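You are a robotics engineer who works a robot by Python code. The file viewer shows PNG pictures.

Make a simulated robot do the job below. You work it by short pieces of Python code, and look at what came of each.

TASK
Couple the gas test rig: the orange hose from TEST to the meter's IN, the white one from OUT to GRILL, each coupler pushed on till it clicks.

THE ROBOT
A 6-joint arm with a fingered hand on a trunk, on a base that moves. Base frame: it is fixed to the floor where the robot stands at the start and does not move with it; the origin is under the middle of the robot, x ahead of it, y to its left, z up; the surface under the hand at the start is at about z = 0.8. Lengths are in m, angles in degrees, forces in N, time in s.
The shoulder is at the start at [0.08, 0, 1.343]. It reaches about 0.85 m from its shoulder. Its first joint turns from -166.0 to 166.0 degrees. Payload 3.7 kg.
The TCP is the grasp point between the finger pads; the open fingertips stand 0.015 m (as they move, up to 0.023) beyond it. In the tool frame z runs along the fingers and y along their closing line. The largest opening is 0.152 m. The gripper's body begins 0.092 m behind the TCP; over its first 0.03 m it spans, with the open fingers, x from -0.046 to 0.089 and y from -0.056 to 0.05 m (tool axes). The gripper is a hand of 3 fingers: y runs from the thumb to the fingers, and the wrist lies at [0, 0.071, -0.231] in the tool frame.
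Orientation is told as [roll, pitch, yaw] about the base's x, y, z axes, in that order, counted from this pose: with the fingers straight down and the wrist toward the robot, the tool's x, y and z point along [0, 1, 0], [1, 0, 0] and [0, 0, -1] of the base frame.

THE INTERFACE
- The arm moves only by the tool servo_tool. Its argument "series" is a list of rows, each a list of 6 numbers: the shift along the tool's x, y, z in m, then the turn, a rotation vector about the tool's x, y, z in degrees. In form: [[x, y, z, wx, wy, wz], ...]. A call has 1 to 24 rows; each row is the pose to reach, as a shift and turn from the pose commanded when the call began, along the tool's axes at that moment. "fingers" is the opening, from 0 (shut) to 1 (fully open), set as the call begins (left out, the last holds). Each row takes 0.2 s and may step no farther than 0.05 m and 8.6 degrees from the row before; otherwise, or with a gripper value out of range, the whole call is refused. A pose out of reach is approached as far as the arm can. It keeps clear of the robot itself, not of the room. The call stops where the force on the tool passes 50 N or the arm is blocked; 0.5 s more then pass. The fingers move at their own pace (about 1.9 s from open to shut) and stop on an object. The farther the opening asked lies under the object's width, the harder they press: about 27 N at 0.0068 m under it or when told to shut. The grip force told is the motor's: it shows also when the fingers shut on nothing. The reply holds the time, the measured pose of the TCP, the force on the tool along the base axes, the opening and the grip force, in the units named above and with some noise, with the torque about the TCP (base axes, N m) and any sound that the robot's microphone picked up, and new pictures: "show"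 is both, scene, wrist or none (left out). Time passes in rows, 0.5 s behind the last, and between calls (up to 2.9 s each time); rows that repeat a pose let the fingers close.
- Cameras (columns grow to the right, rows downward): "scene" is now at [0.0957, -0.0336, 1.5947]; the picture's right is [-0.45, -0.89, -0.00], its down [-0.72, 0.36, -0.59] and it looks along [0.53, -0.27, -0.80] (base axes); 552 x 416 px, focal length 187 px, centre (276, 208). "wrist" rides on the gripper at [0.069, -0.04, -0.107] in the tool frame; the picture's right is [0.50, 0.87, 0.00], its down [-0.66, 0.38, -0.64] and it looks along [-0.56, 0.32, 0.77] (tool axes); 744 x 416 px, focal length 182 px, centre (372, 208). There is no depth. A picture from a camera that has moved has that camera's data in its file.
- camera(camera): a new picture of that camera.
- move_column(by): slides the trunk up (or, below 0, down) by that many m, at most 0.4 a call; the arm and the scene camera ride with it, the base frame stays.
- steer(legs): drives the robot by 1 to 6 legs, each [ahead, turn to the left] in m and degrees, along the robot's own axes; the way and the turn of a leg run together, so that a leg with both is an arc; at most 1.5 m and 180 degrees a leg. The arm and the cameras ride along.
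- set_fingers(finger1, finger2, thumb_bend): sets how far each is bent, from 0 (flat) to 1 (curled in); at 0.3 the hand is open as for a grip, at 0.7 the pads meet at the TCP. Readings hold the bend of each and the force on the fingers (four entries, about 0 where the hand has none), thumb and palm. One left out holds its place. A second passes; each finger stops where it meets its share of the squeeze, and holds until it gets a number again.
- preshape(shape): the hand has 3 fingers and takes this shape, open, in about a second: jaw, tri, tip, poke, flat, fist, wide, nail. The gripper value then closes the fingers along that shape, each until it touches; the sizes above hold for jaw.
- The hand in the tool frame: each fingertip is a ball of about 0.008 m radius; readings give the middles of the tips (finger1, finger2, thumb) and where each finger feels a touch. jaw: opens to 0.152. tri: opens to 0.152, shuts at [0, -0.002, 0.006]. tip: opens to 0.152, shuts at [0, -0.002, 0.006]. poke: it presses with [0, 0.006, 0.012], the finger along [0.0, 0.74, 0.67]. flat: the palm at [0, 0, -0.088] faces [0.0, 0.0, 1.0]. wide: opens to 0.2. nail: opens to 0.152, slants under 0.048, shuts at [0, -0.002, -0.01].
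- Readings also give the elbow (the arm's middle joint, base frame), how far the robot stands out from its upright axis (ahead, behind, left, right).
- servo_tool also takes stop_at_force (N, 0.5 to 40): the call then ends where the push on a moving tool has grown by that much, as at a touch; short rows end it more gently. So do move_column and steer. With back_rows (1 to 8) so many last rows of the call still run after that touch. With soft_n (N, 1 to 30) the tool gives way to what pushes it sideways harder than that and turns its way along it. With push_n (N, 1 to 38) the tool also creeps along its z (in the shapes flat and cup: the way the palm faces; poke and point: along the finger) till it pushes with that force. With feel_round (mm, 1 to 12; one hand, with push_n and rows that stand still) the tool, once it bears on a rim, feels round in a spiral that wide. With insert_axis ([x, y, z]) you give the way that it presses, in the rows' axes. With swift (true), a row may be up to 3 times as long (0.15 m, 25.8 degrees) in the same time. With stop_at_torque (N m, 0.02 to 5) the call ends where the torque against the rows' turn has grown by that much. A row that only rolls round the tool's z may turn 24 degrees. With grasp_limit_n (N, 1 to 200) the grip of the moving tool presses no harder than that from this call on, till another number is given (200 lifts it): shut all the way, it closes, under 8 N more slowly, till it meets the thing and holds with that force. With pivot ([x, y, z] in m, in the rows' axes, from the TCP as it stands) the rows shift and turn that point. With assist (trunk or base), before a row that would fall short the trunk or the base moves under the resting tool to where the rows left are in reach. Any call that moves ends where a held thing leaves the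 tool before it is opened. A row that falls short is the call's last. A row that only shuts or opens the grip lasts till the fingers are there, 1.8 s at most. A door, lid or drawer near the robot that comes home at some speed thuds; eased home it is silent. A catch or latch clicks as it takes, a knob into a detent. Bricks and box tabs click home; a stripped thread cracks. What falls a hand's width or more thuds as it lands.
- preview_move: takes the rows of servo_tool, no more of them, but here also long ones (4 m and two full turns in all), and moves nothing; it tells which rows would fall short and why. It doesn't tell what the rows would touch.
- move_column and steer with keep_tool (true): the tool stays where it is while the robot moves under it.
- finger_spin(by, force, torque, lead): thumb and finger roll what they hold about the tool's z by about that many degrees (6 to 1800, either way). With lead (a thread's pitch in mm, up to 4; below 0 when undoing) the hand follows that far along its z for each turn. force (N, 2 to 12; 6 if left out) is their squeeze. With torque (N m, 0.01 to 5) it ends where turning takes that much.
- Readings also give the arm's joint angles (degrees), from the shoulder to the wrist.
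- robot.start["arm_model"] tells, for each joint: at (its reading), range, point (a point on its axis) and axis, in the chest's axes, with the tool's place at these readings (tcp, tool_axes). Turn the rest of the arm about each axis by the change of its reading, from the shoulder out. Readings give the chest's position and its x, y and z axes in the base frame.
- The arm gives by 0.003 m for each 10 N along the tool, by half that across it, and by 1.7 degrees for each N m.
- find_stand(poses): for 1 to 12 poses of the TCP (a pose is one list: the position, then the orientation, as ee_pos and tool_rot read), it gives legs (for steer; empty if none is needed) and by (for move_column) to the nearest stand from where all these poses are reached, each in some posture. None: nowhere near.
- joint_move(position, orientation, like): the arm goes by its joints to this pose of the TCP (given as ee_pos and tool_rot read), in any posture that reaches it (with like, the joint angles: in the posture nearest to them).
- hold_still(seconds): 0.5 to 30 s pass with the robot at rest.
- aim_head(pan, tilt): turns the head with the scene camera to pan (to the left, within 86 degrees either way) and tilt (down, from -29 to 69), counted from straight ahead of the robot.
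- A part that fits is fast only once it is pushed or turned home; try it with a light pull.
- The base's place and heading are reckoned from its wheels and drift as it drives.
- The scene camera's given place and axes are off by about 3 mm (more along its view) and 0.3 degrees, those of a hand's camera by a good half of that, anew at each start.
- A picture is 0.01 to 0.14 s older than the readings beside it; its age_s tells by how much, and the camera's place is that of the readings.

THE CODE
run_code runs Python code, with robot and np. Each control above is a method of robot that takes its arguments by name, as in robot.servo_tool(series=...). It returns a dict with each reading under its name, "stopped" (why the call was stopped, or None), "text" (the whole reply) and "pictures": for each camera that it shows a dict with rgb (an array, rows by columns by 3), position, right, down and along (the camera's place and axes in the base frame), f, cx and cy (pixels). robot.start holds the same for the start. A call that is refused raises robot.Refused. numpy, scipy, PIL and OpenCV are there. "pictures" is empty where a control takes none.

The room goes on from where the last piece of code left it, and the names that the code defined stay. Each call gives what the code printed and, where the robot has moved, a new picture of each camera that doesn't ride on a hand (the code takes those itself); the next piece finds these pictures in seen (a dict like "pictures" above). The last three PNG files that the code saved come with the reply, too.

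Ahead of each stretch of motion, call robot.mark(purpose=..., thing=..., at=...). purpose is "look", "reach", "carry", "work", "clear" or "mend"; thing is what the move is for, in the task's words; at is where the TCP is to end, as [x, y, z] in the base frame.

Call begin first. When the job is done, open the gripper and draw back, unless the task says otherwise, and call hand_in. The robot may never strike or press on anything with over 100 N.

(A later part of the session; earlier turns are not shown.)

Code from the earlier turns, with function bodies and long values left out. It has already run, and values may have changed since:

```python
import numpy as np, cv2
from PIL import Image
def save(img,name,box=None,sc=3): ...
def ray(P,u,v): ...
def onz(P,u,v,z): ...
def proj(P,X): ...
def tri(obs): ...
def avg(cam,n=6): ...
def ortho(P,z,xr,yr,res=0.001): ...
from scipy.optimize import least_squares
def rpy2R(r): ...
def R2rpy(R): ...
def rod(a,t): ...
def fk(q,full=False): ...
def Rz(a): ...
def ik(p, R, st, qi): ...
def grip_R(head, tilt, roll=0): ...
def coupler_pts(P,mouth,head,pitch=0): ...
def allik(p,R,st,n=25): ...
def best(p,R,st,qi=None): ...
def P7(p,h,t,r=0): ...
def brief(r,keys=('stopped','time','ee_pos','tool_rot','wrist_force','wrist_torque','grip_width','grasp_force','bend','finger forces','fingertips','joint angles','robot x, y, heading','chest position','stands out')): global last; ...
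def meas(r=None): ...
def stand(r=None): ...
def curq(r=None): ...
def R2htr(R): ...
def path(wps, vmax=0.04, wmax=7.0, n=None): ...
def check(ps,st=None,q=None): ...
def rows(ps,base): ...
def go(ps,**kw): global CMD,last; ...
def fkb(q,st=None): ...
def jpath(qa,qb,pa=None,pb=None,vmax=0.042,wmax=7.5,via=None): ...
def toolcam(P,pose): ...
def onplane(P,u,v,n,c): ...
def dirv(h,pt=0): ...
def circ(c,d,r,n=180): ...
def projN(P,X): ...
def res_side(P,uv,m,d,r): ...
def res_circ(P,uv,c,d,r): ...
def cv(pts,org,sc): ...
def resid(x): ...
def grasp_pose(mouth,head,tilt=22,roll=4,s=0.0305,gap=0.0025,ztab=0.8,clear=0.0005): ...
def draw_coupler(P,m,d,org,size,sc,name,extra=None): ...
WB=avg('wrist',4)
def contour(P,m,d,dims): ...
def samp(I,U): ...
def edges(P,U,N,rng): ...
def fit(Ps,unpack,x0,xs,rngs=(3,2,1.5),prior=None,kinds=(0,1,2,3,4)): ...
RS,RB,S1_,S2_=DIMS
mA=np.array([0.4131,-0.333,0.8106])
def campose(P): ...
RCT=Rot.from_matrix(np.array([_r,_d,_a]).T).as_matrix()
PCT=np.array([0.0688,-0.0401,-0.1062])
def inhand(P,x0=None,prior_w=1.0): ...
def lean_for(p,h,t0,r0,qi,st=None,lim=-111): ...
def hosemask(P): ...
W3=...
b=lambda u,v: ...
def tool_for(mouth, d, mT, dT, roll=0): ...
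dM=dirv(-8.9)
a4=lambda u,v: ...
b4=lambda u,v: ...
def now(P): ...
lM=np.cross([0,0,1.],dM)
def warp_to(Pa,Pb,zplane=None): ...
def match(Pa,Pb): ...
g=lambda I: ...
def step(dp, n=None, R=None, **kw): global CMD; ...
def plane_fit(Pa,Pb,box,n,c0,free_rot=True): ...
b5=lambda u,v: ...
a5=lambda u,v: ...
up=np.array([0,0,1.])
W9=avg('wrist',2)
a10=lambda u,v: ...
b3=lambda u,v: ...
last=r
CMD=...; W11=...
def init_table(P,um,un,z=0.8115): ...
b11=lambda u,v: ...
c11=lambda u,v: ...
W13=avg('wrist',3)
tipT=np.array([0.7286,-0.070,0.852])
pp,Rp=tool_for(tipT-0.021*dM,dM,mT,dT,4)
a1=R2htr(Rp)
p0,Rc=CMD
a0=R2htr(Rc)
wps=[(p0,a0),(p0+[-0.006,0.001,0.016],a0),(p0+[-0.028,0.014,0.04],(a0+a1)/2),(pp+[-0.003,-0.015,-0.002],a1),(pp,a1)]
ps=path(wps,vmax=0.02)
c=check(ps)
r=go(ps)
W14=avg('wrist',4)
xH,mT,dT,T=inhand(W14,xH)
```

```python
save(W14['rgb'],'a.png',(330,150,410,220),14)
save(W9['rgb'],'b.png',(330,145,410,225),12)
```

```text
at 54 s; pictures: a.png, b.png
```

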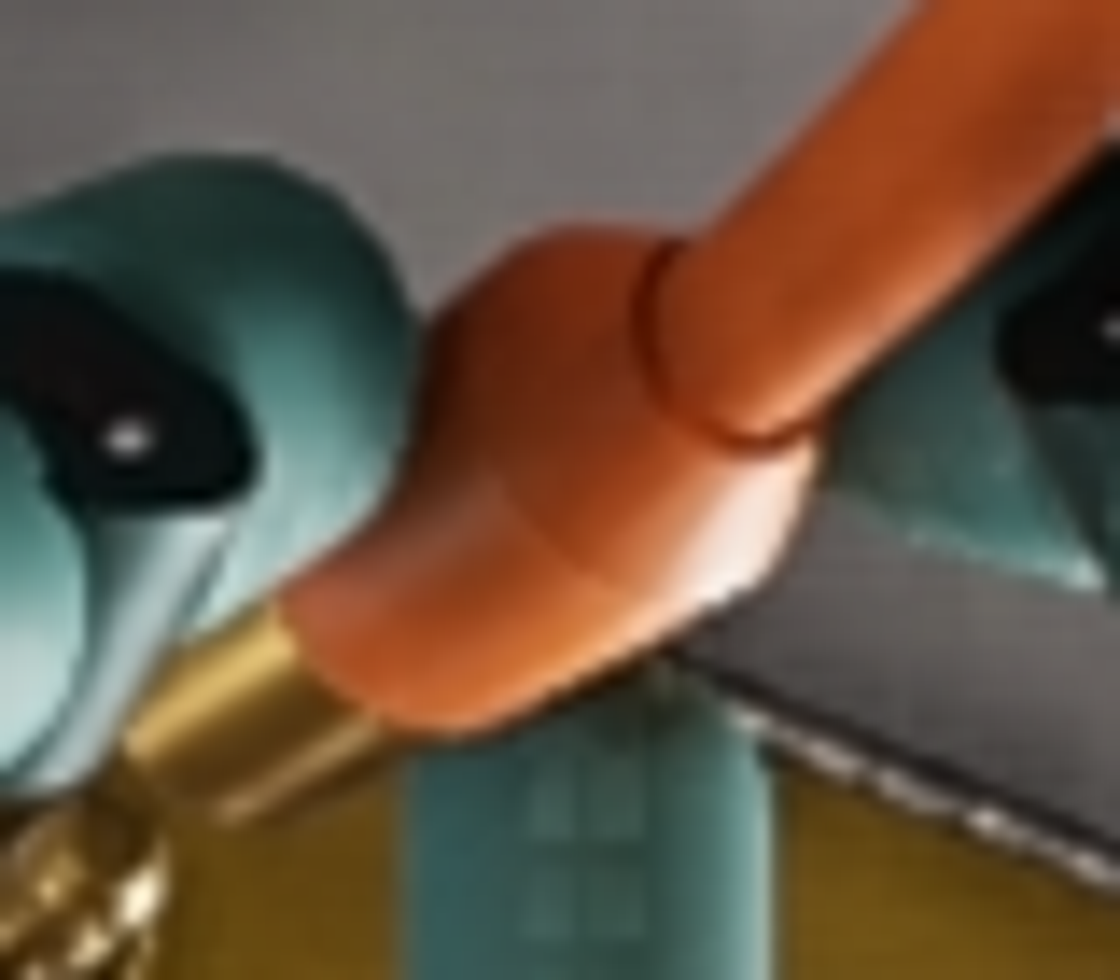

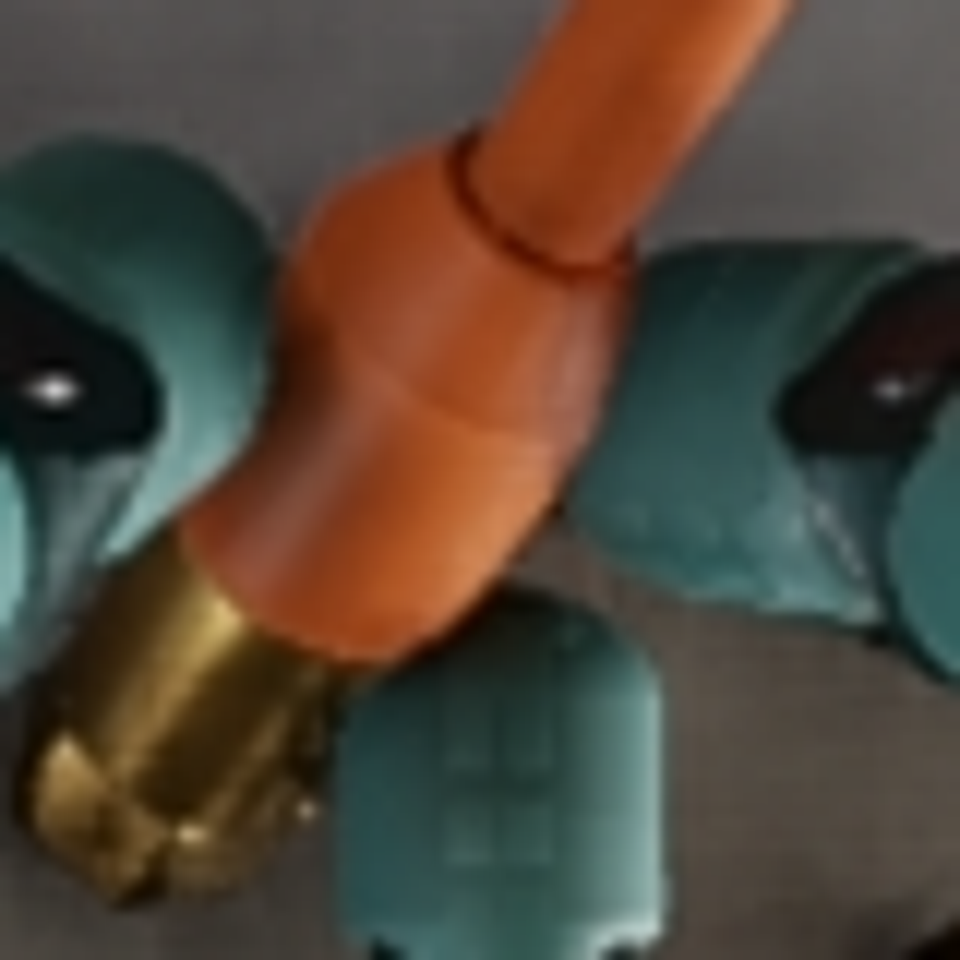

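```python
def TCAM(P):
    T=dict(P);T['position']=PCT;T['right']=RCT[:,0];T['down']=RCT[:,1];T['along']=RCT[:,2];return T
def unT(x):
    return np.array(x[:3]),np.array([-np.cos(np.radians(x[3]))*np.cos(np.radians(x[4])),np.cos(np.radians(x[3]))*np.sin(np.radians(x[4])),np.sin(np.radians(x[3]))])
# neck size from the picture of the coupler on the table
nk=cv([(556,365),(566,395),(595,418),(630,426),(655,418),(562,345)],(280,105),7)
s=least_squares(lambda x:[1000*res_circ(WB,u,mA-x[0]*dirv(172.2),dirv(172.2),x[1]) for u in nk],[0.055,0.0055],x_scale=[.001,.001]);print(s.x,s.fun.round(2));S3_,RN=s.x
def handfit(P,F,x0,prior=None):
    T=TCAM(P)
    def f(x):
        m,d=unT(x);o=[]
        for k,(s_,r_) in dict(mouth=(0,RS),c1=(S1_,RB),c2=(S2_,RB),neck=(S3_,RN)).items(): o+=[res_circ(T,u,m-s_*d,d,r_) for u in F.get(k,[])]
        o+=[res_side(T,u,m,d,RB) for u in F.get('boot',[])]+[res_side(T,u,m,d,RS) for u in F.get('brass',[])]
        return np.r_[np.array(o)*1000,prior(m,d) if prior else []]
    s=least_squares(f,x0,x_scale=[.001,.001,.001,1,1],loss='soft_l1',f_scale=0.3);print(s.x,s.fun.round(1))
    m,d=unT(s.x);print('grip point',m+d*(-m[0]/d[0]),'s',m[0]/d[0]);return s.x,m,d,T
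o_=(330,145)
F9=dict(neck=cv([(478,132),(455,175),(478,220),(530,257),(590,272),(628,258)],o_,12),c1=cv([(180,525),(205,572),(250,622),(310,655),(370,666)],o_,12),c2=cv([(320,325),(385,390),(450,425),(530,448),(285,262),(315,205)],o_,12),mouth=cv([(72,742),(105,795),(160,835)],o_,12),boot=cv([(555,500),(500,575),(450,635)],o_,12))
_=handfit(W9,F9,[-0.0286,-0.0101,0.0177,13,0.6])
o_=(330,150)
F14=dict(neck=cv([(672,245),(645,290),(648,345),(680,402),(730,435),(790,436)],o_,14),c1=cv([(275,603),(300,655),(345,698),(400,728),(455,740)],o_,14),c2=cv([(505,490),(550,545),(620,590),(510,245),(560,224),(750,592)],o_,14),
 mouth=cv([(120,745),(150,790),(190,818),(235,825)],o_,14),boot=cv([(520,720),(600,677),(680,632),(435,312),(470,275)],o_,14),brass=cv([(300,803),(370,765)],o_,14))
xH,mT,dT,T=handfit(W14,F14,[-0.028,-0.012,0.021,22,-9])
draw_coupler(T,mT,dT,(320,145),(90,80),12,'a.png',extra=[circ(mT-S3_*dT,dT,RN,40)])
b14=lambda u,v:(305+u/16,195+v/16);c13=lambda u,v:(375+u/14,240+v/14);a14=lambda u,v:(295+u/7,140+v/7)
obs={'tip':[(W11,*b11(550,288)),(W13,*c13(565,275)),(W14,*b14(535,232))],'hexF':[(W11,*b11(365,605)),(W13,*c13(370,535)),(W14,*b14(378,492))],'hexL':[(W11,*b11(548,572)),(W13,*c13(535,485)),(W14,*b14(550,458))],'lab':[(W11,320+570/6,120+858/6),(W13,*c13(718,908)),(W14,*b14(695,838))]}
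for k,o in obs.items():
    print(k,tri(o),tri(o[1:])[0],tri([o[0],o[2]])[0])
mo,dd=now(W14);print('mouth',mo,dd,np.degrees(np.arctan2(dd[1],dd[0])))
```

```text
[0.0526 0.0054] [ 0.07  0.19 -0.08 -0.2   0.12 -0.1 ]
[-0.0275 -0.0096  0.0154 13.0421  2.3131] [ 0.1  0.4  0.7 -0.9 -1.1 -0.8 -0.7 -0.5  0.8  0.6  0.3  0.2  1.3 -0.2
 -0.1 -0.1 -0.1 -0.3 -0.3  0.2 -0.1  0.1 -0.1]
grip point [ 0.     -0.0107  0.009 ] s 0.02822199581340005
[-0.0288 -0.0097  0.0257 25.4083 -8.7633] [-0.   0.4  0.4 -0.1 -0.6 -0.3 -0.3 -0.2  0.2  0.2  0.2 -0.  -0.  -0.3
  0.2  0.4  0.2  0.1 -0.  -0.4 -0.4  0.4  0.4  0.3 -0.3  0.1 -1.1 -1.1]
grip point [ 0.     -0.0053  0.0119] s 0.03224919730800557
tip (array([ 0.7276, -0.0708,  0.8538]), [array([ 1.3, -0.5]), array([-1., -1.]), array([-0.6,  1.3])]) [ 0.7225 -0.0713  0.8552] [ 0.7385 -0.0691  0.848 ]
hexF (array([ 0.7464, -0.0742,  0.8657]), [array([ 0.4, -0.6]), array([-0.3, -0.5]), array([-0.2,  1. ])]) [ 0.7422 -0.0747  0.8665] [ 0.7521 -0.0735  0.8634]
hexL (array([ 0.7475, -0.064 ,  0.8603]), [array([ 0.3, -0.5]), array([ 0.1, -0.8]), array([-0.4,  1.1])]) [ 0.744  -0.0647  0.861 ] [ 0.7536 -0.0628  0.8575]
lab (array([ 0.7612, -0.0463,  0.8794]), [array([ 0.3, -0.7]), array([-0.2, -0.6]), array([-0.3,  1. ])]) [ 0.7572 -0.0474  0.8797] [ 0.7675 -0.0446  0.8774]
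mouth [ 0.7087 -0.0673  0.8475] [ 0.9683 -0.2485 -0.0268] -14.391207958083385
at 54 s; pictures: a.png
```

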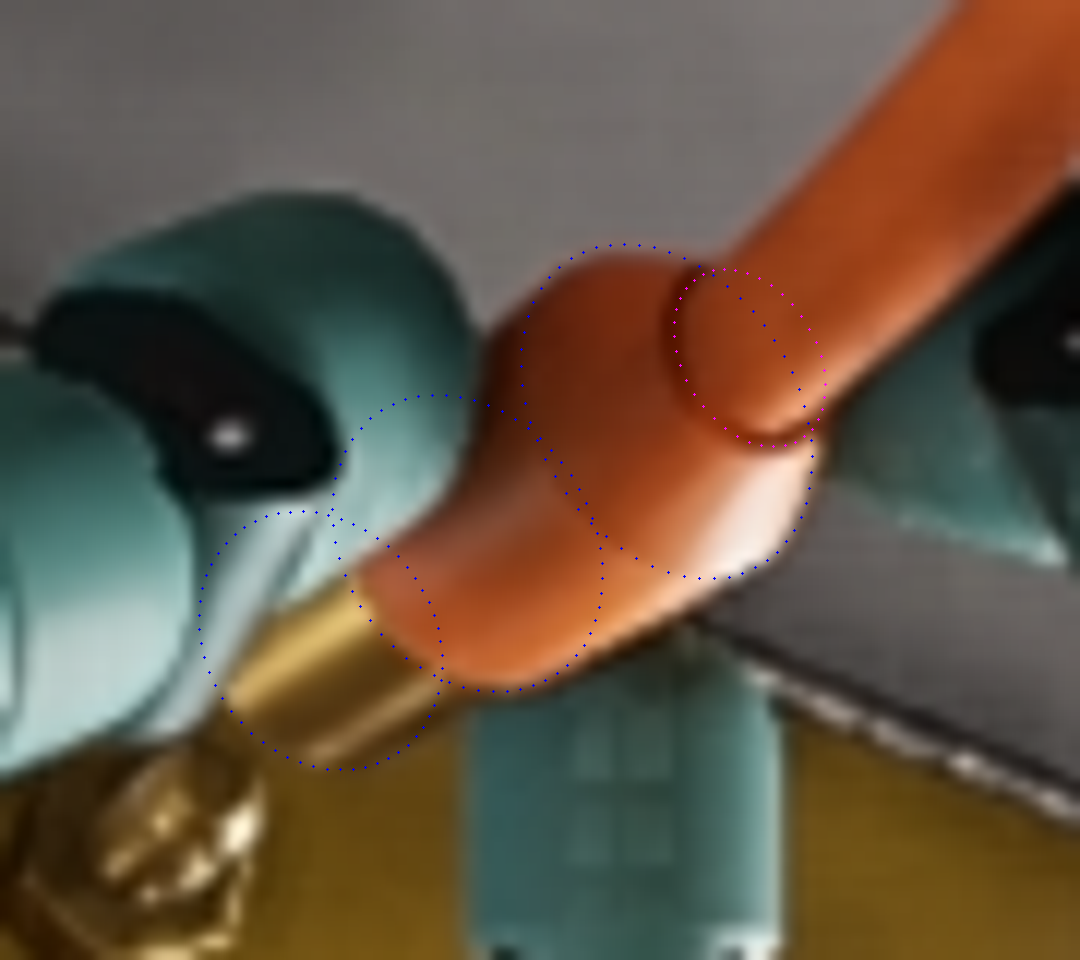

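```python
def corner(P,uv,win=3):
    G=cv2.resize(g(P['rgb']),None,fx=4,fy=4,interpolation=cv2.INTER_CUBIC)
    c=np.array([[[uv[0]*4-0.5,uv[1]*4-0.5]]],np.float32)
    cv2.cornerSubPix(G,c,(win*4,win*4),(3,3),(3,50,0.001));return (c[0,0]+0.5)/4
def face_by_spacing(P,u1,u2,n,sp=0.080):
    c=P['position']@n;A=onplane(P,*u1,n,c+0.1);B=onplane(P,*u2,n,c+0.1)
    k=sp/np.linalg.norm(A-B);return c+0.1*k,(B-A)*k
for u1,u2 in [((375,752),(762,862)),((348,883),(755,978))]:
    c1=corner(W14,a14(*u1));c2=corner(W14,a14(*u2));print(c1-a14(*u1),c2-a14(*u2),face_by_spacing(W14,c1,c2,dM))
print('tips',face_by_spacing(W14,b14(535,232),a14(745,648),dM),'hex',face_by_spacing(W14,b14(550,458),a14(722,727),dM))
# spacing of both pairs in the high picture, on the same plane height
for z in (0.848,):
    print(np.linalg.norm(onz(W3,*b(402,248),z)-onz(W3,*b(998,243),z)),np.linalg.norm(onz(W3,*b3(660,258),z)-onz(W3,*b3(1045,255),z)),onz(W3,*b3(660,258),z),onz(W3,*b3(1045,255),z))
zz=0.873
print([np.linalg.norm(onz(W3,*corner(W3,u),zz)-onz(W3,*corner(W3,v),zz)) for u,v in [(b(690,520),b(1200,500)),(b(325,540),b(890,512)),(b3(757,494),b3(1105,485))]])
print('block heading',onz(W3,*b3(300,150),0.8015),onz(W3,*b3(1120,158),0.8015))
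for face in (0.760,0.763,0.766,0.769):
    tp=onplane(W14,*b14(535,232),dM,face-0.031);print(face,tp,np.array([(tp-mo)@dM,(tp-mo)@lM,(tp-mo)[2]]))
```

```text
[-0.3099 -0.1497] [-0.2298  0.1326] (np.float64(0.7650408204081812), array([0.0124, 0.079 , 0.0008]))
[-0.1021  0.0307] [ 0.2395 -0.3078] (np.float64(0.7635547738999728), array([ 0.0124,  0.079 , -0.0004]))
tips (np.float64(0.7349735796820029), array([0.0124, 0.079 , 0.0006])) hex (np.float64(0.7527226346577304), array([0.0124, 0.079 , 0.0013]))
0.08198443575352261 0.08035612036688886 [ 0.7332 -0.0649  0.848 ] [0.7456 0.0145 0.848 ]
[np.float64(0.08106456918533891), np.float64(0.08223029370115027), np.float64(0.08066792239120359)]
block heading [ 0.7516 -0.1164  0.8015] [0.7803 0.0652 0.8015]
0.76 [ 0.7268 -0.0705  0.8526] [ 0.0184 -0.0004  0.0051]
0.763 [ 0.7299 -0.0702  0.8513] [0.0214 0.0004 0.0038]
0.766 [ 0.733  -0.0699  0.8499] [0.0244 0.0012 0.0024]
0.769 [ 0.7361 -0.0696  0.8486] [0.0274 0.0019 0.0011]
at 54 s; pictures: none, as the robot has not moved
```

```python
pr=lambda m,d:[((m+d*(-m[0]/d[0]))[2]-0.0108)*1000]
xH,mT,dT,T=handfit(W14,F14,xH,prior=pr)
tipT=onplane(W14,*b14(535,232),dM,0.764-0.031);print(tipT)
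def servo_to(P,mouth,d,roll,n=3,**kw):
    # move so that the held mouth comes to 'mouth', correcting for the offset between commanded and seen pose
    global CMD
    pm,Rm=campose(P);pt,Rt=tool_for(mouth,d,mT,dT,roll)
    return step(pt-pm,n=n,R=Rt@Rm.T@CMD[1],**kw)
r=servo_to(W14,tipT-0.009*dM+0.0005*up,dM,4,n=4,stop_at_force=4)
W15=avg('wrist',4)
save(W15['rgb'],'a.png',(310,150,410,240),12)
draw_coupler(TCAM(W15),mT,dT,(295,140),(130,155),7,'b.png',extra=[circ(mT-S3_*dT,dT,RN,40)])
```

```text
[-0.0277 -0.01    0.0245 25.9011 -8.5371] [ 0.   0.4  0.4 -0.1 -0.7 -0.4 -0.4 -0.2  0.1  0.2  0.1 -0.1 -0.1 -0.5
  0.   0.4  0.3  0.2  0.  -0.3 -0.5  0.3  0.3  0.2 -0.4 -0.1 -1.1 -1.1
  0.1]
grip point [ 0.     -0.0058  0.0109] s 0.031188481707760618
[ 0.7309 -0.0701  0.8508]
time: 56.7
ee_pos: [0.6883, -0.059, 0.8632]
tool_rot: [-26.8, -3.9, 88.5]
wrist_force: [-0.5, -0.9, -1.2]
wrist_torque: [0.01, -0.06, 0.04]
grip_width: 0.018
grasp_force: 20.8
shape: fingers
bend: [0.62, 0.63, 0.67]
finger forces: [9.5, 11.8, 0.0, 0.0, 21.4, 0.0]
fingertips: [[0.0169, 0.0098, 0.0103], [-0.0154, 0.0093, 0.0113], [0.0, -0.0172, 0.0077]]
touch: [[0.0131, 0.006, 0.0084], [-0.014, 0.0042, 0.0131], [-0.0003, -0.013, 0.0092]]
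joint angles: [-77.9, 23.5, 0.0, 76.5, -44.1, -99.4, -53.9]
elbow: [0.3609, -0.1396, 1.0637]
joints allow a turn about the tool's z of: [240.0, -110.0]
trunk travel left (down, up): [-0.722, 0.118]
robot x, y, heading: [0.1637, -0.1694, -46.0]
stands out: [0.325, 0.268, 0.496, 0.304]
chest position: [0.1642, -0.1702, 1.3619]
chest axes: [[0.6934, -0.7206, -0.0002], [0.7206, 0.6934, -0.0001], [0.0002, -0.0001, 1.0]]
head pan, tilt: [29.9, 53.0]
err mm [ 1.2639  0.1048 -1.1133] deg [-0.1069 -0.137  -0.1932]
at 57 s; pictures: scene, a.png, b.png
```

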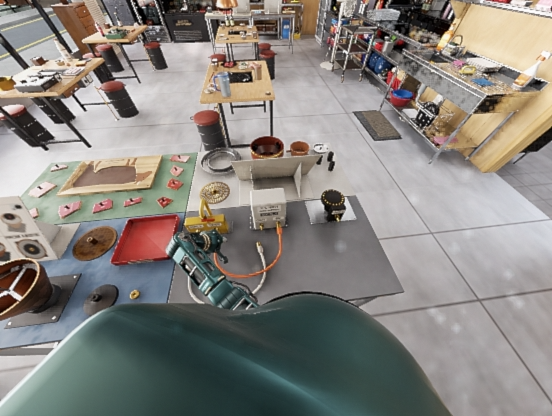

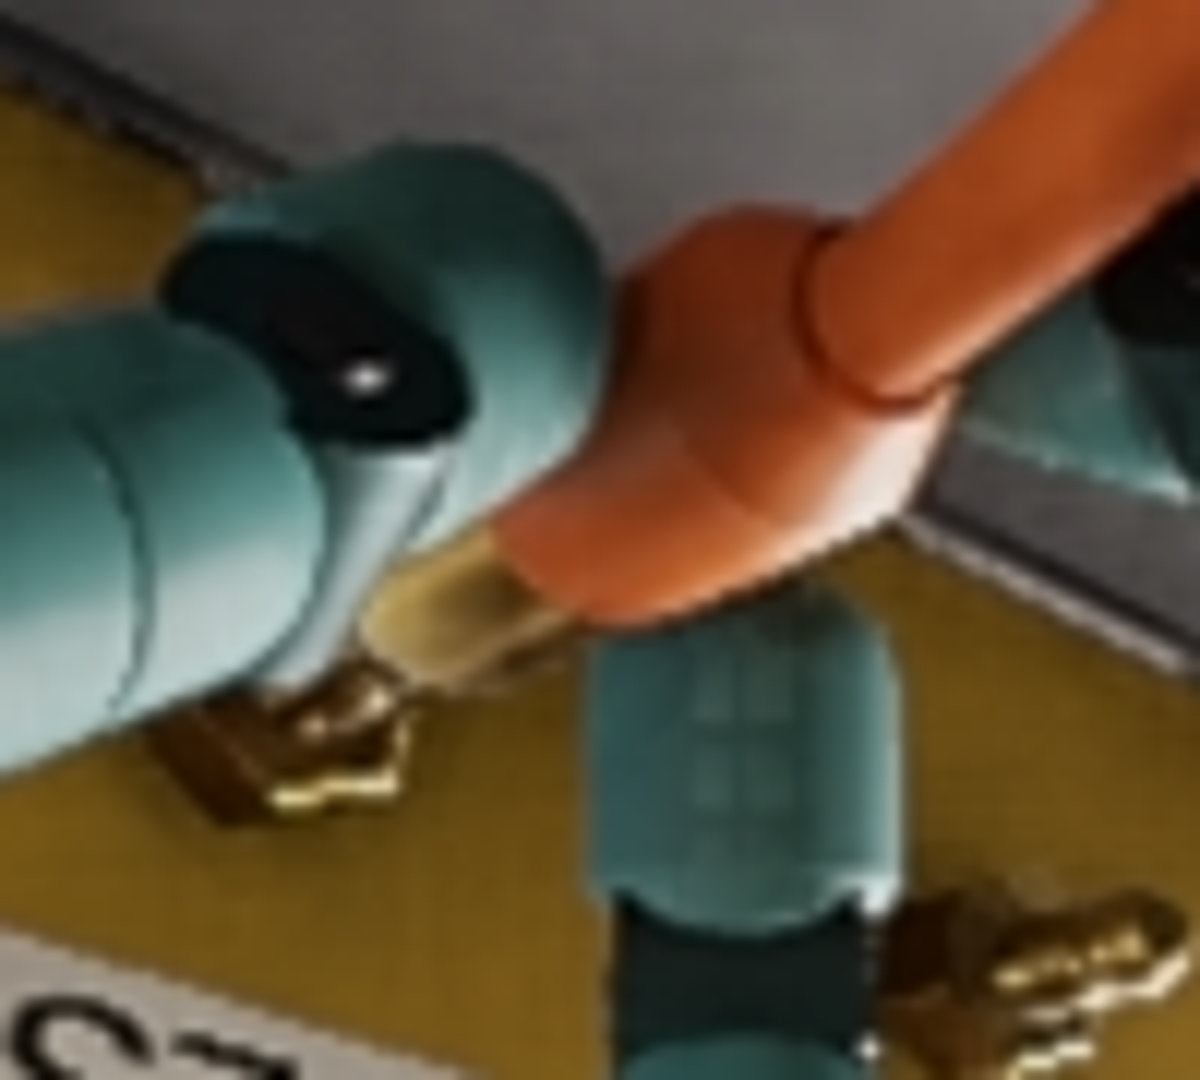

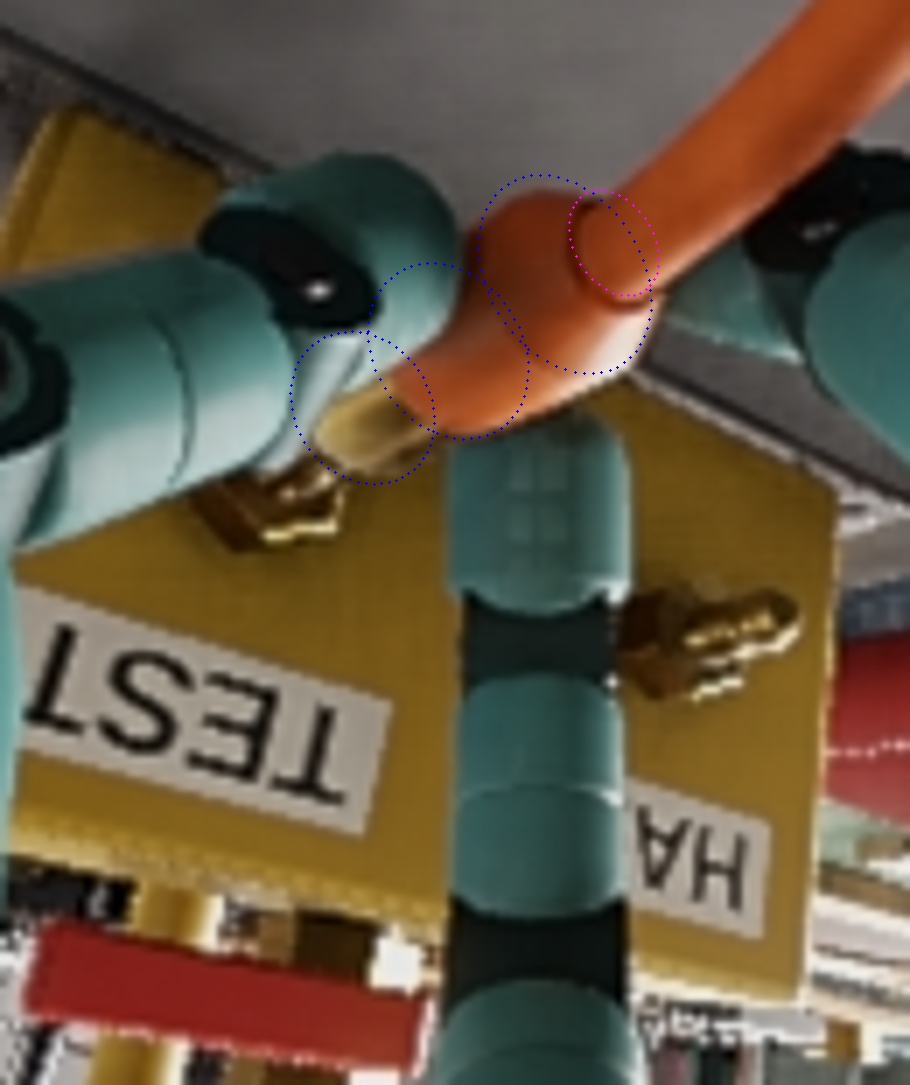

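```python
o_=(310,150)
F15=dict(neck=cv([(828,236),(803,280),(810,330),(845,378),(893,402),(940,388)],o_,12),c1=cv([(494,530),(515,572),(555,607),(600,624),(640,625)],o_,12),c2=cv([(690,460),(730,500),(780,528),(700,220),(750,205),(890,515)],o_,12),
 mouth=cv([(362,632),(390,668),(430,688),(470,692)],o_,12),boot=cv([(690,608),(760,578),(830,545)],o_,12),brass=cv([(530,665),(575,642)],o_,12))
pr=lambda m,d:[((m+d*(-m[0]/d[0]))[2]-0.0103)*1000]
xH,mT,dT,T=handfit(W15,F15,xH,prior=pr)
lab14=onplane(W14,*corner(W14,a14(375,752)),dM,0.764);offL=tipT-lab14;print(offL)
fs=[]
for u1,u2 in [((392,703),(772,822)),((365,836),(762,940))]:
    c1=corner(W15,a14(*u1));c2=corner(W15,a14(*u2));f_=face_by_spacing(W15,c1,c2,dM);print(f_);fs.append(f_[0])
tp=onplane(W15,*corner(W15,a14(392,703)),dM,np.mean(fs))+offL
mo,dd=now(W15);print('tip',tp,'mouth',mo,np.array([(tp-mo)@dM,(tp-mo)@lM,(tp-mo)[2]]),'head',np.degrees(np.arctan2(dd[1],dd[0])),'pitch',np.degrees(np.arcsin(dd[2])))
```

```text
[-0.0261 -0.0103  0.0254 29.1689 -9.7296] [-0.2  0.3  0.4  0.3 -0.9 -0.4 -0.2 -0.1 -0.   0.3  0.2  0.1 -0.7 -1.1
 -0.2 -0.1  0.1  0.  -0.2 -0.3 -0.2  0.   0.  -0.1 -0.3 -0.6  0.3]
grip point [ 0.     -0.0058  0.0106] s 0.03032437114037377
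[-0.0352 -0.0247 -0.0262]
(np.float64(0.7698663291801183), array([0.0124, 0.079 , 0.001 ]))
(np.float64(0.763241445061714), array([ 0.0124,  0.079 , -0.0002]))
tip [ 0.7338 -0.0684  0.8509] mouth [ 0.7229 -0.0694  0.8507] [0.0107 0.0027 0.0002] head -9.879579145675375 pitch -3.3845193526906896
at 57 s; pictures: none, as the robot has not moved
```

```python
p0,Rc=CMD;sh=0.0012*lM+0.0007*up
robot.mark(purpose='work',thing='orange hose coupler onto TEST',at=(p0+0.03*dM).round(4).tolist())
r=go([(p0+s*dM+sh,Rc) for s in np.r_[0.003,np.arange(0.006,0.0221,0.002)]],stop_at_force=7)
W16=avg('wrist',3)
draw_coupler(TCAM(W16),mT,dT,(295,140),(130,155),7,'b.png',extra=[circ(mT-S3_*dT,dT,RN,40)])
mo,dd=now(W16);print(mo,(mo-tipT)@dM)
```

```text
time: 58.3
ee_pos: [0.6934, -0.0591, 0.8631]
tool_rot: [-26.8, -3.9, 88.5]
wrist_force: [-2.1, -0.2, -0.4]
wrist_torque: [0.05, -0.02, 0.04]
grip_width: 0.0186
grasp_force: 21.4
shape: fingers
bend: [0.61, 0.63, 0.67]
finger forces: [9.2, 12.0, 0.1, 0.0, 21.5, 0.0]
fingertips: [[0.0183, 0.0104, 0.0109], [-0.0154, 0.0093, 0.0113], [0.0002, -0.0172, 0.0081]]
touch: [[0.0146, 0.0052, 0.0092], [-0.0141, 0.0052, 0.0138], [-0.0001, -0.0119, 0.0097]]
joint angles: [-77.6, 24.4, 0.0, 75.2, -44.1, -98.9, -53.7]
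elbow: [0.3668, -0.1368, 1.0674]
joints allow a turn about the tool's z of: [240.0, -110.0]
trunk travel left (down, up): [-0.722, 0.118]
robot x, y, heading: [0.1638, -0.1694, -46.0]
stands out: [0.328, 0.268, 0.5, 0.304]
chest position: [0.1641, -0.1699, 1.3619]
chest axes: [[0.6933, -0.7206, 0.0], [0.7206, 0.6933, -0.0002], [0.0001, 0.0001, 1.0]]
head pan, tilt: [29.9, 53.0]
stopped in row 6: the force on the tool changed by as much as was asked; the commanded pose now lies on the row's line, as far along as the tool got
err mm [0. 0. 0.] deg [0. 0. 0.]
[ 0.7279 -0.0689  0.8526] -0.0032388113573274366
at 58 s; pictures: scene, b.png
```

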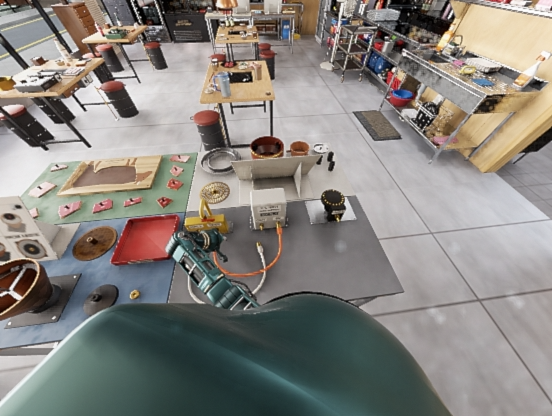

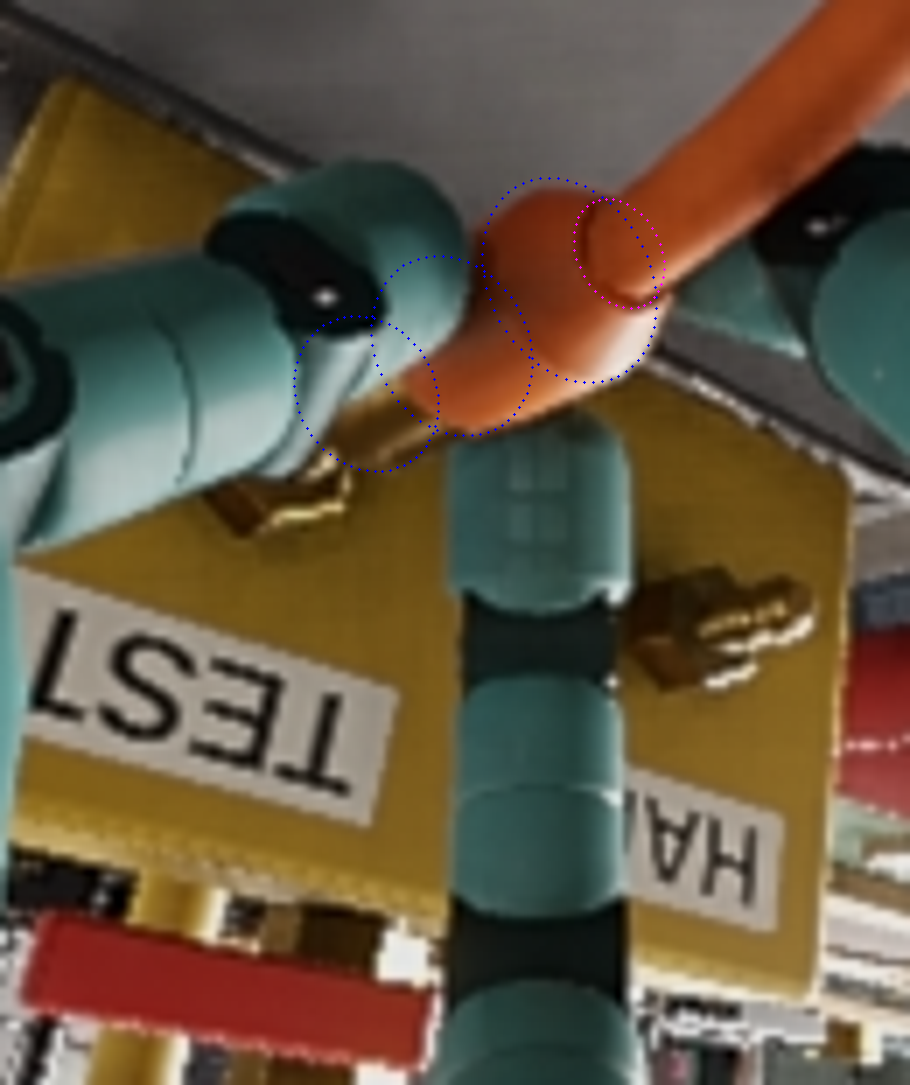

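```python
save(W16['rgb'],'a.png',(310,150,410,240),12)
print(last['ee_pos'],campose(W16)[0],campose(W15)[0],campose(W14)[0])
for L in (0.029,0.031,0.033):
    face=mo@dM+L
    t14=onplane(W14,*b14(535,232),dM,face-0.031)
    o1=t14-onplane(W14,*corner(W14,a14(375,752)),dM,face);o2=t14-onplane(W14,*b14(378,492),dM,face-0.008)
    for tp in (onplane(W16,*corner(W16,a14(400,692)),dM,face)+o1,onplane(W16,*a14(268,523),dM,face-0.008)+o2):
        print(L,np.array([(tp-mo)@dM,(tp-mo)@lM,(tp-mo)[2]]))
```

```text
[0.6934, -0.0591, 0.8631] [ 0.6934 -0.0584  0.8641] [ 0.6884 -0.0589  0.8623] [ 0.6731 -0.0542  0.8595]
0.029 [-0.002  -0.0022  0.0025]
0.029 [-0.002  -0.0017  0.0026]
0.031 [ 0.     -0.0015  0.0016]
0.031 [ 0.     -0.0009  0.0016]
0.033 [ 0.002  -0.0007  0.0006]
0.033 [ 0.002  -0.0002  0.0006]
at 58 s; pictures: a.png
```

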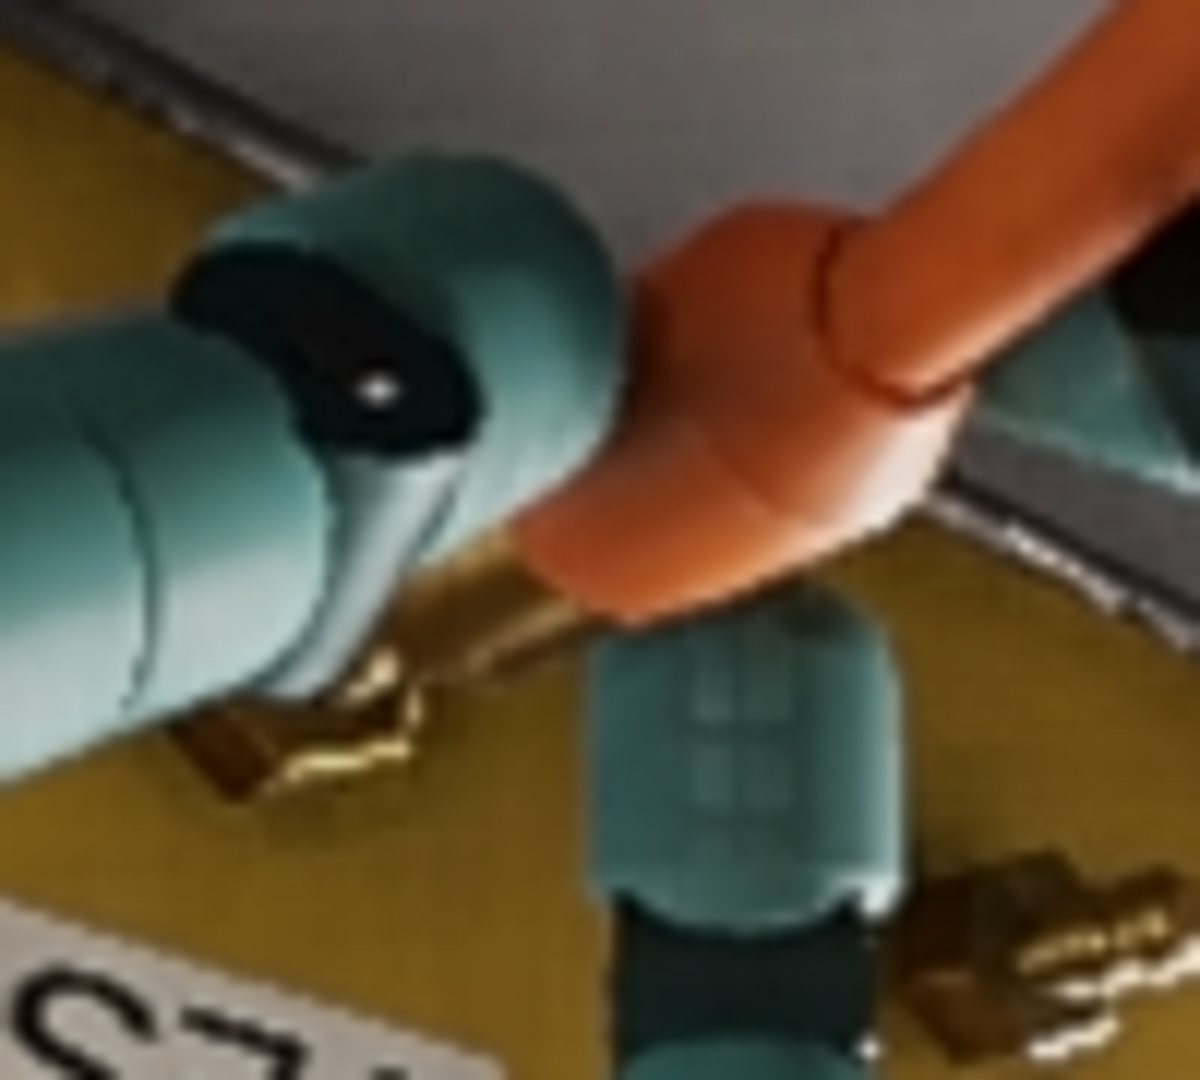

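```python
p0,Rc=CMD;sh=0.0018*up-0.002*lM
ps=[(p0-0.001*dM+0.6*sh,Rc),(p0-0.0005*dM+sh,Rc)]+[(p0+s*dM+sh,Rc) for s in np.arange(0.0015,0.0141,0.002)]
r=go(ps,stop_at_force=7)
W17=avg('wrist',3)
draw_coupler(TCAM(W17),mT,dT,(295,140),(130,155),7,'b.png',extra=[circ(mT-S3_*dT,dT,RN,40)])
mo,dd=now(W17);print(mo,(mo-tipT)@dM)
```

```text
time: 60.5
ee_pos: [0.7058, -0.0631, 0.8671]
tool_rot: [-26.8, -3.7, 88.3]
wrist_force: [-4.3, -2.3, 2.0]
wrist_torque: [0.0, -0.06, -0.05]
grip_width: 0.0186
grasp_force: 21.8
shape: fingers
bend: [0.61, 0.63, 0.67]
finger forces: [9.5, 11.5, 0.1, 0.0, 23.3, 0.1]
fingertips: [[0.0183, 0.0104, 0.0109], [-0.0154, 0.0093, 0.0113], [0.0002, -0.0172, 0.0081]]
touch: [[0.0143, 0.006, 0.0101], [-0.0141, 0.005, 0.0137], [0.0001, -0.0127, 0.0094]]
joint angles: [-76.4, 26.2, 0.0, 72.5, -44.0, -97.7, -54.0]
elbow: [0.3783, -0.1366, 1.0689]
joints allow a turn about the tool's z of: [240.0, -110.0]
trunk travel left (down, up): [-0.722, 0.118]
robot x, y, heading: [0.1637, -0.1694, -46.0]
stands out: [0.339, 0.268, 0.506, 0.304]
chest position: [0.163, -0.1706, 1.3612]
chest axes: [[0.6933, -0.7206, 0.0], [0.7206, 0.6933, 0.0005], [-0.0004, -0.0004, 1.0]]
head pan, tilt: [29.9, 53.0]
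err mm [-0.628   0.0645  2.2   ] deg [-0.1999  0.0056 -0.2   ]
[ 0.7403 -0.0735  0.8554] 0.00973761020741112
at 61 s; pictures: scene, b.png
```

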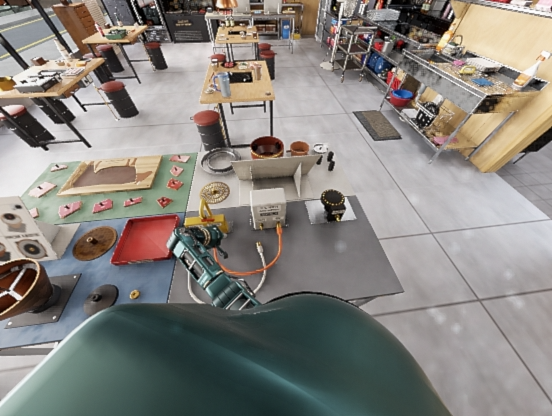

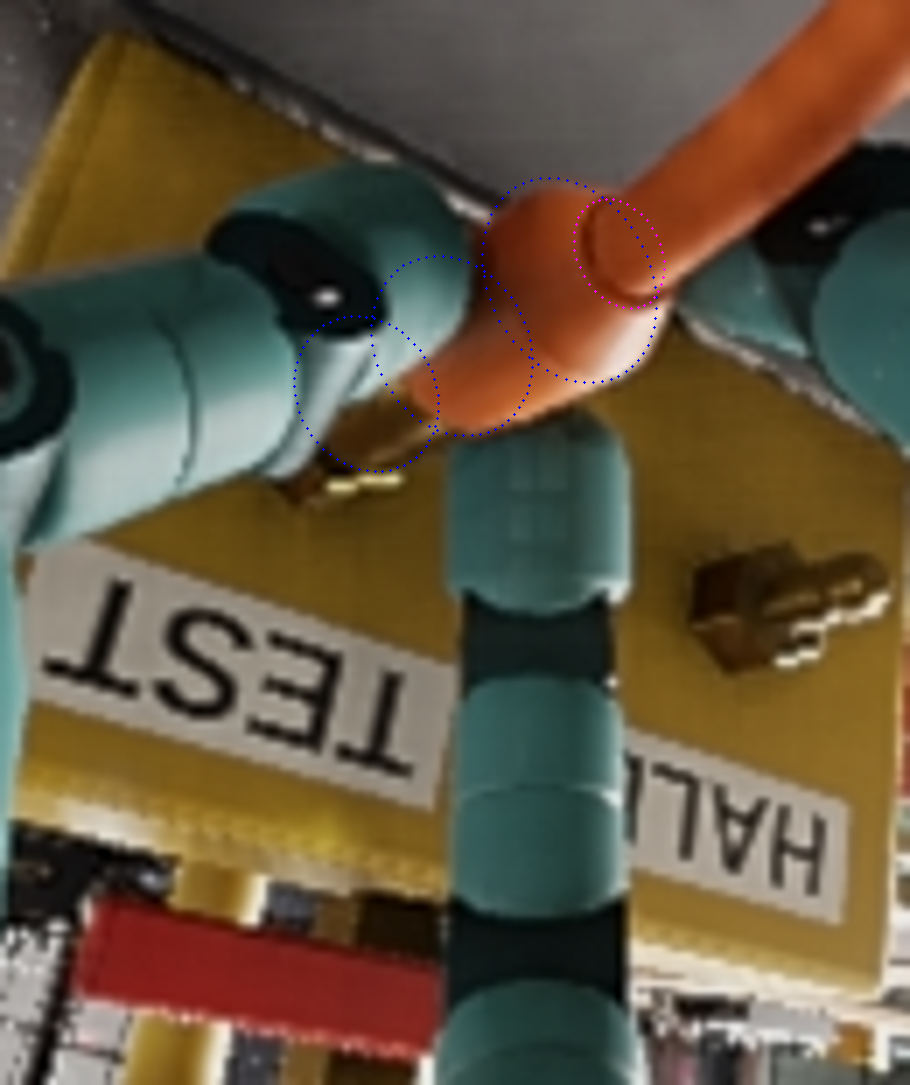

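```python
p0,Rc=CMD;sh=0.001*up-0.001*lM
r=go([(p0+s*dM+sh,Rc) for s in np.arange(0.002,0.0141,0.002)],stop_at_force=22)
W18=avg('wrist',3)
draw_coupler(TCAM(W18),mT,dT,(295,140),(130,155),7,'b.png',extra=[circ(mT-S3_*dT,dT,RN,40)])
mo,dd=now(W18);print(mo,(mo-tipT)@dM)
```

```text
time: 62.2
ee_pos: [0.7129, -0.0657, 0.8664]
tool_rot: [-26.4, -3.7, 88.6]
wrist_force: [-13.7, 0.1, 1.1]
wrist_torque: [0.0, -0.04, 0.06]
grip_width: 0.0192
grasp_force: 25.1
shape: fingers
bend: [0.61, 0.63, 0.67]
finger forces: [9.0, 16.5, 0.1, 0.0, 25.1, 0.1]
fingertips: [[0.0183, 0.011, 0.0112], [-0.0154, 0.0093, 0.0113], [0.0002, -0.0172, 0.0081]]
touch: [[0.0162, 0.0057, 0.01], [-0.0152, 0.0049, 0.015], [0.0001, -0.0114, 0.0096]]
joint angles: [-75.4, 27.9, 0.0, 69.5, -43.6, -96.2, -54.4]
elbow: [0.3848, -0.135, 1.0787]
joints allow a turn about the tool's z of: [240.0, -110.0]
trunk travel left (down, up): [-0.722, 0.118]
robot x, y, heading: [0.1637, -0.1693, -46.0]
stands out: [0.346, 0.268, 0.511, 0.304]
chest position: [0.1595, -0.1696, 1.3616]
chest axes: [[0.6935, -0.7205, 0.0021], [0.7205, 0.6935, 0.0019], [-0.0028, 0.0002, 1.0]]
head pan, tilt: [29.9, 53.0]
heard: snap
err mm [-7.2048  0.6184  0.5   ] deg [-0.1898  0.4041  0.1265]
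[ 0.7472 -0.0745  0.8538] 0.016770701171310777
at 62 s; pictures: scene, b.png
```

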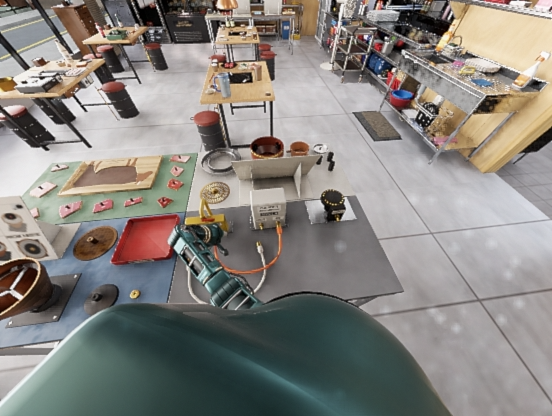

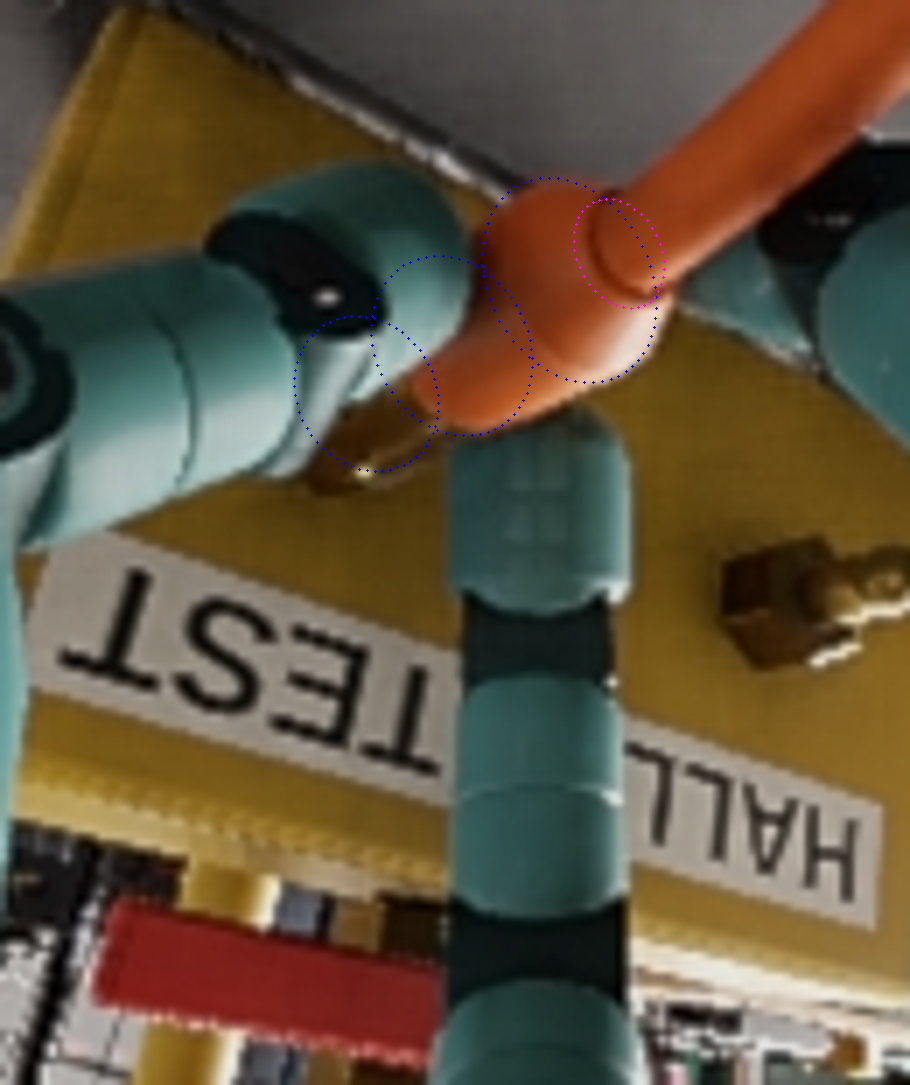

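```python
p0,Rc=CMD
r=go([(p0-s*dM,Rc) for s in (0.005,0.010,0.0138)])
W19=avg('wrist',2)
draw_coupler(TCAM(W19),None,None,(295,140),(130,155),7,'b.png')
print('moved',(campose(W19)[0]-campose(W18)[0])@dM)
S6=avg('scene',6);Image.fromarray(ortho(S6,0.811,(0.33,0.9),(-0.8,0.2),0.0008)).save('o1.png')
```

```text
time: 63.0
ee_pos: [0.7112, -0.0652, 0.8662]
tool_rot: [-27.2, -3.9, 88.3]
wrist_force: [6.8, -3.0, -0.9]
wrist_torque: [-0.04, -0.15, 0.03]
grip_width: 0.0183
grasp_force: 20.4
shape: fingers
bend: [0.61, 0.63, 0.67]
finger forces: [9.1, 10.8, 0.0, 0.0, 21.3, 0.1]
fingertips: [[0.0178, 0.0114, 0.0111], [-0.0154, 0.0093, 0.0113], [0.0002, -0.0172, 0.0081]]
touch: [[0.0151, 0.0062, 0.0095], [-0.0137, 0.005, 0.0133], [0.0002, -0.0116, 0.0088]]
joint angles: [-76.1, 26.4, 0.0, 72.2, -44.2, -96.9, -53.8]
elbow: [0.3788, -0.1354, 1.0694]
joints allow a turn about the tool's z of: [240.0, -110.0]
trunk travel left (down, up): [-0.722, 0.118]
robot x, y, heading: [0.1639, -0.1696, -46.1]
stands out: [0.344, 0.268, 0.51, 0.304]
chest position: [0.165, -0.1705, 1.3611]
chest axes: [[0.6927, -0.7212, -0.0014], [0.7212, 0.6927, -0.0009], [0.0016, -0.0004, 1.0]]
head pan, tilt: [29.9, 53.0]
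err mm [ 4.7291 -1.0166  0.3   ] deg [-0.0111 -0.3989 -0.2272]
moved -0.0019370443613567232
at 63 s; pictures: scene, b.png, o1.png
```

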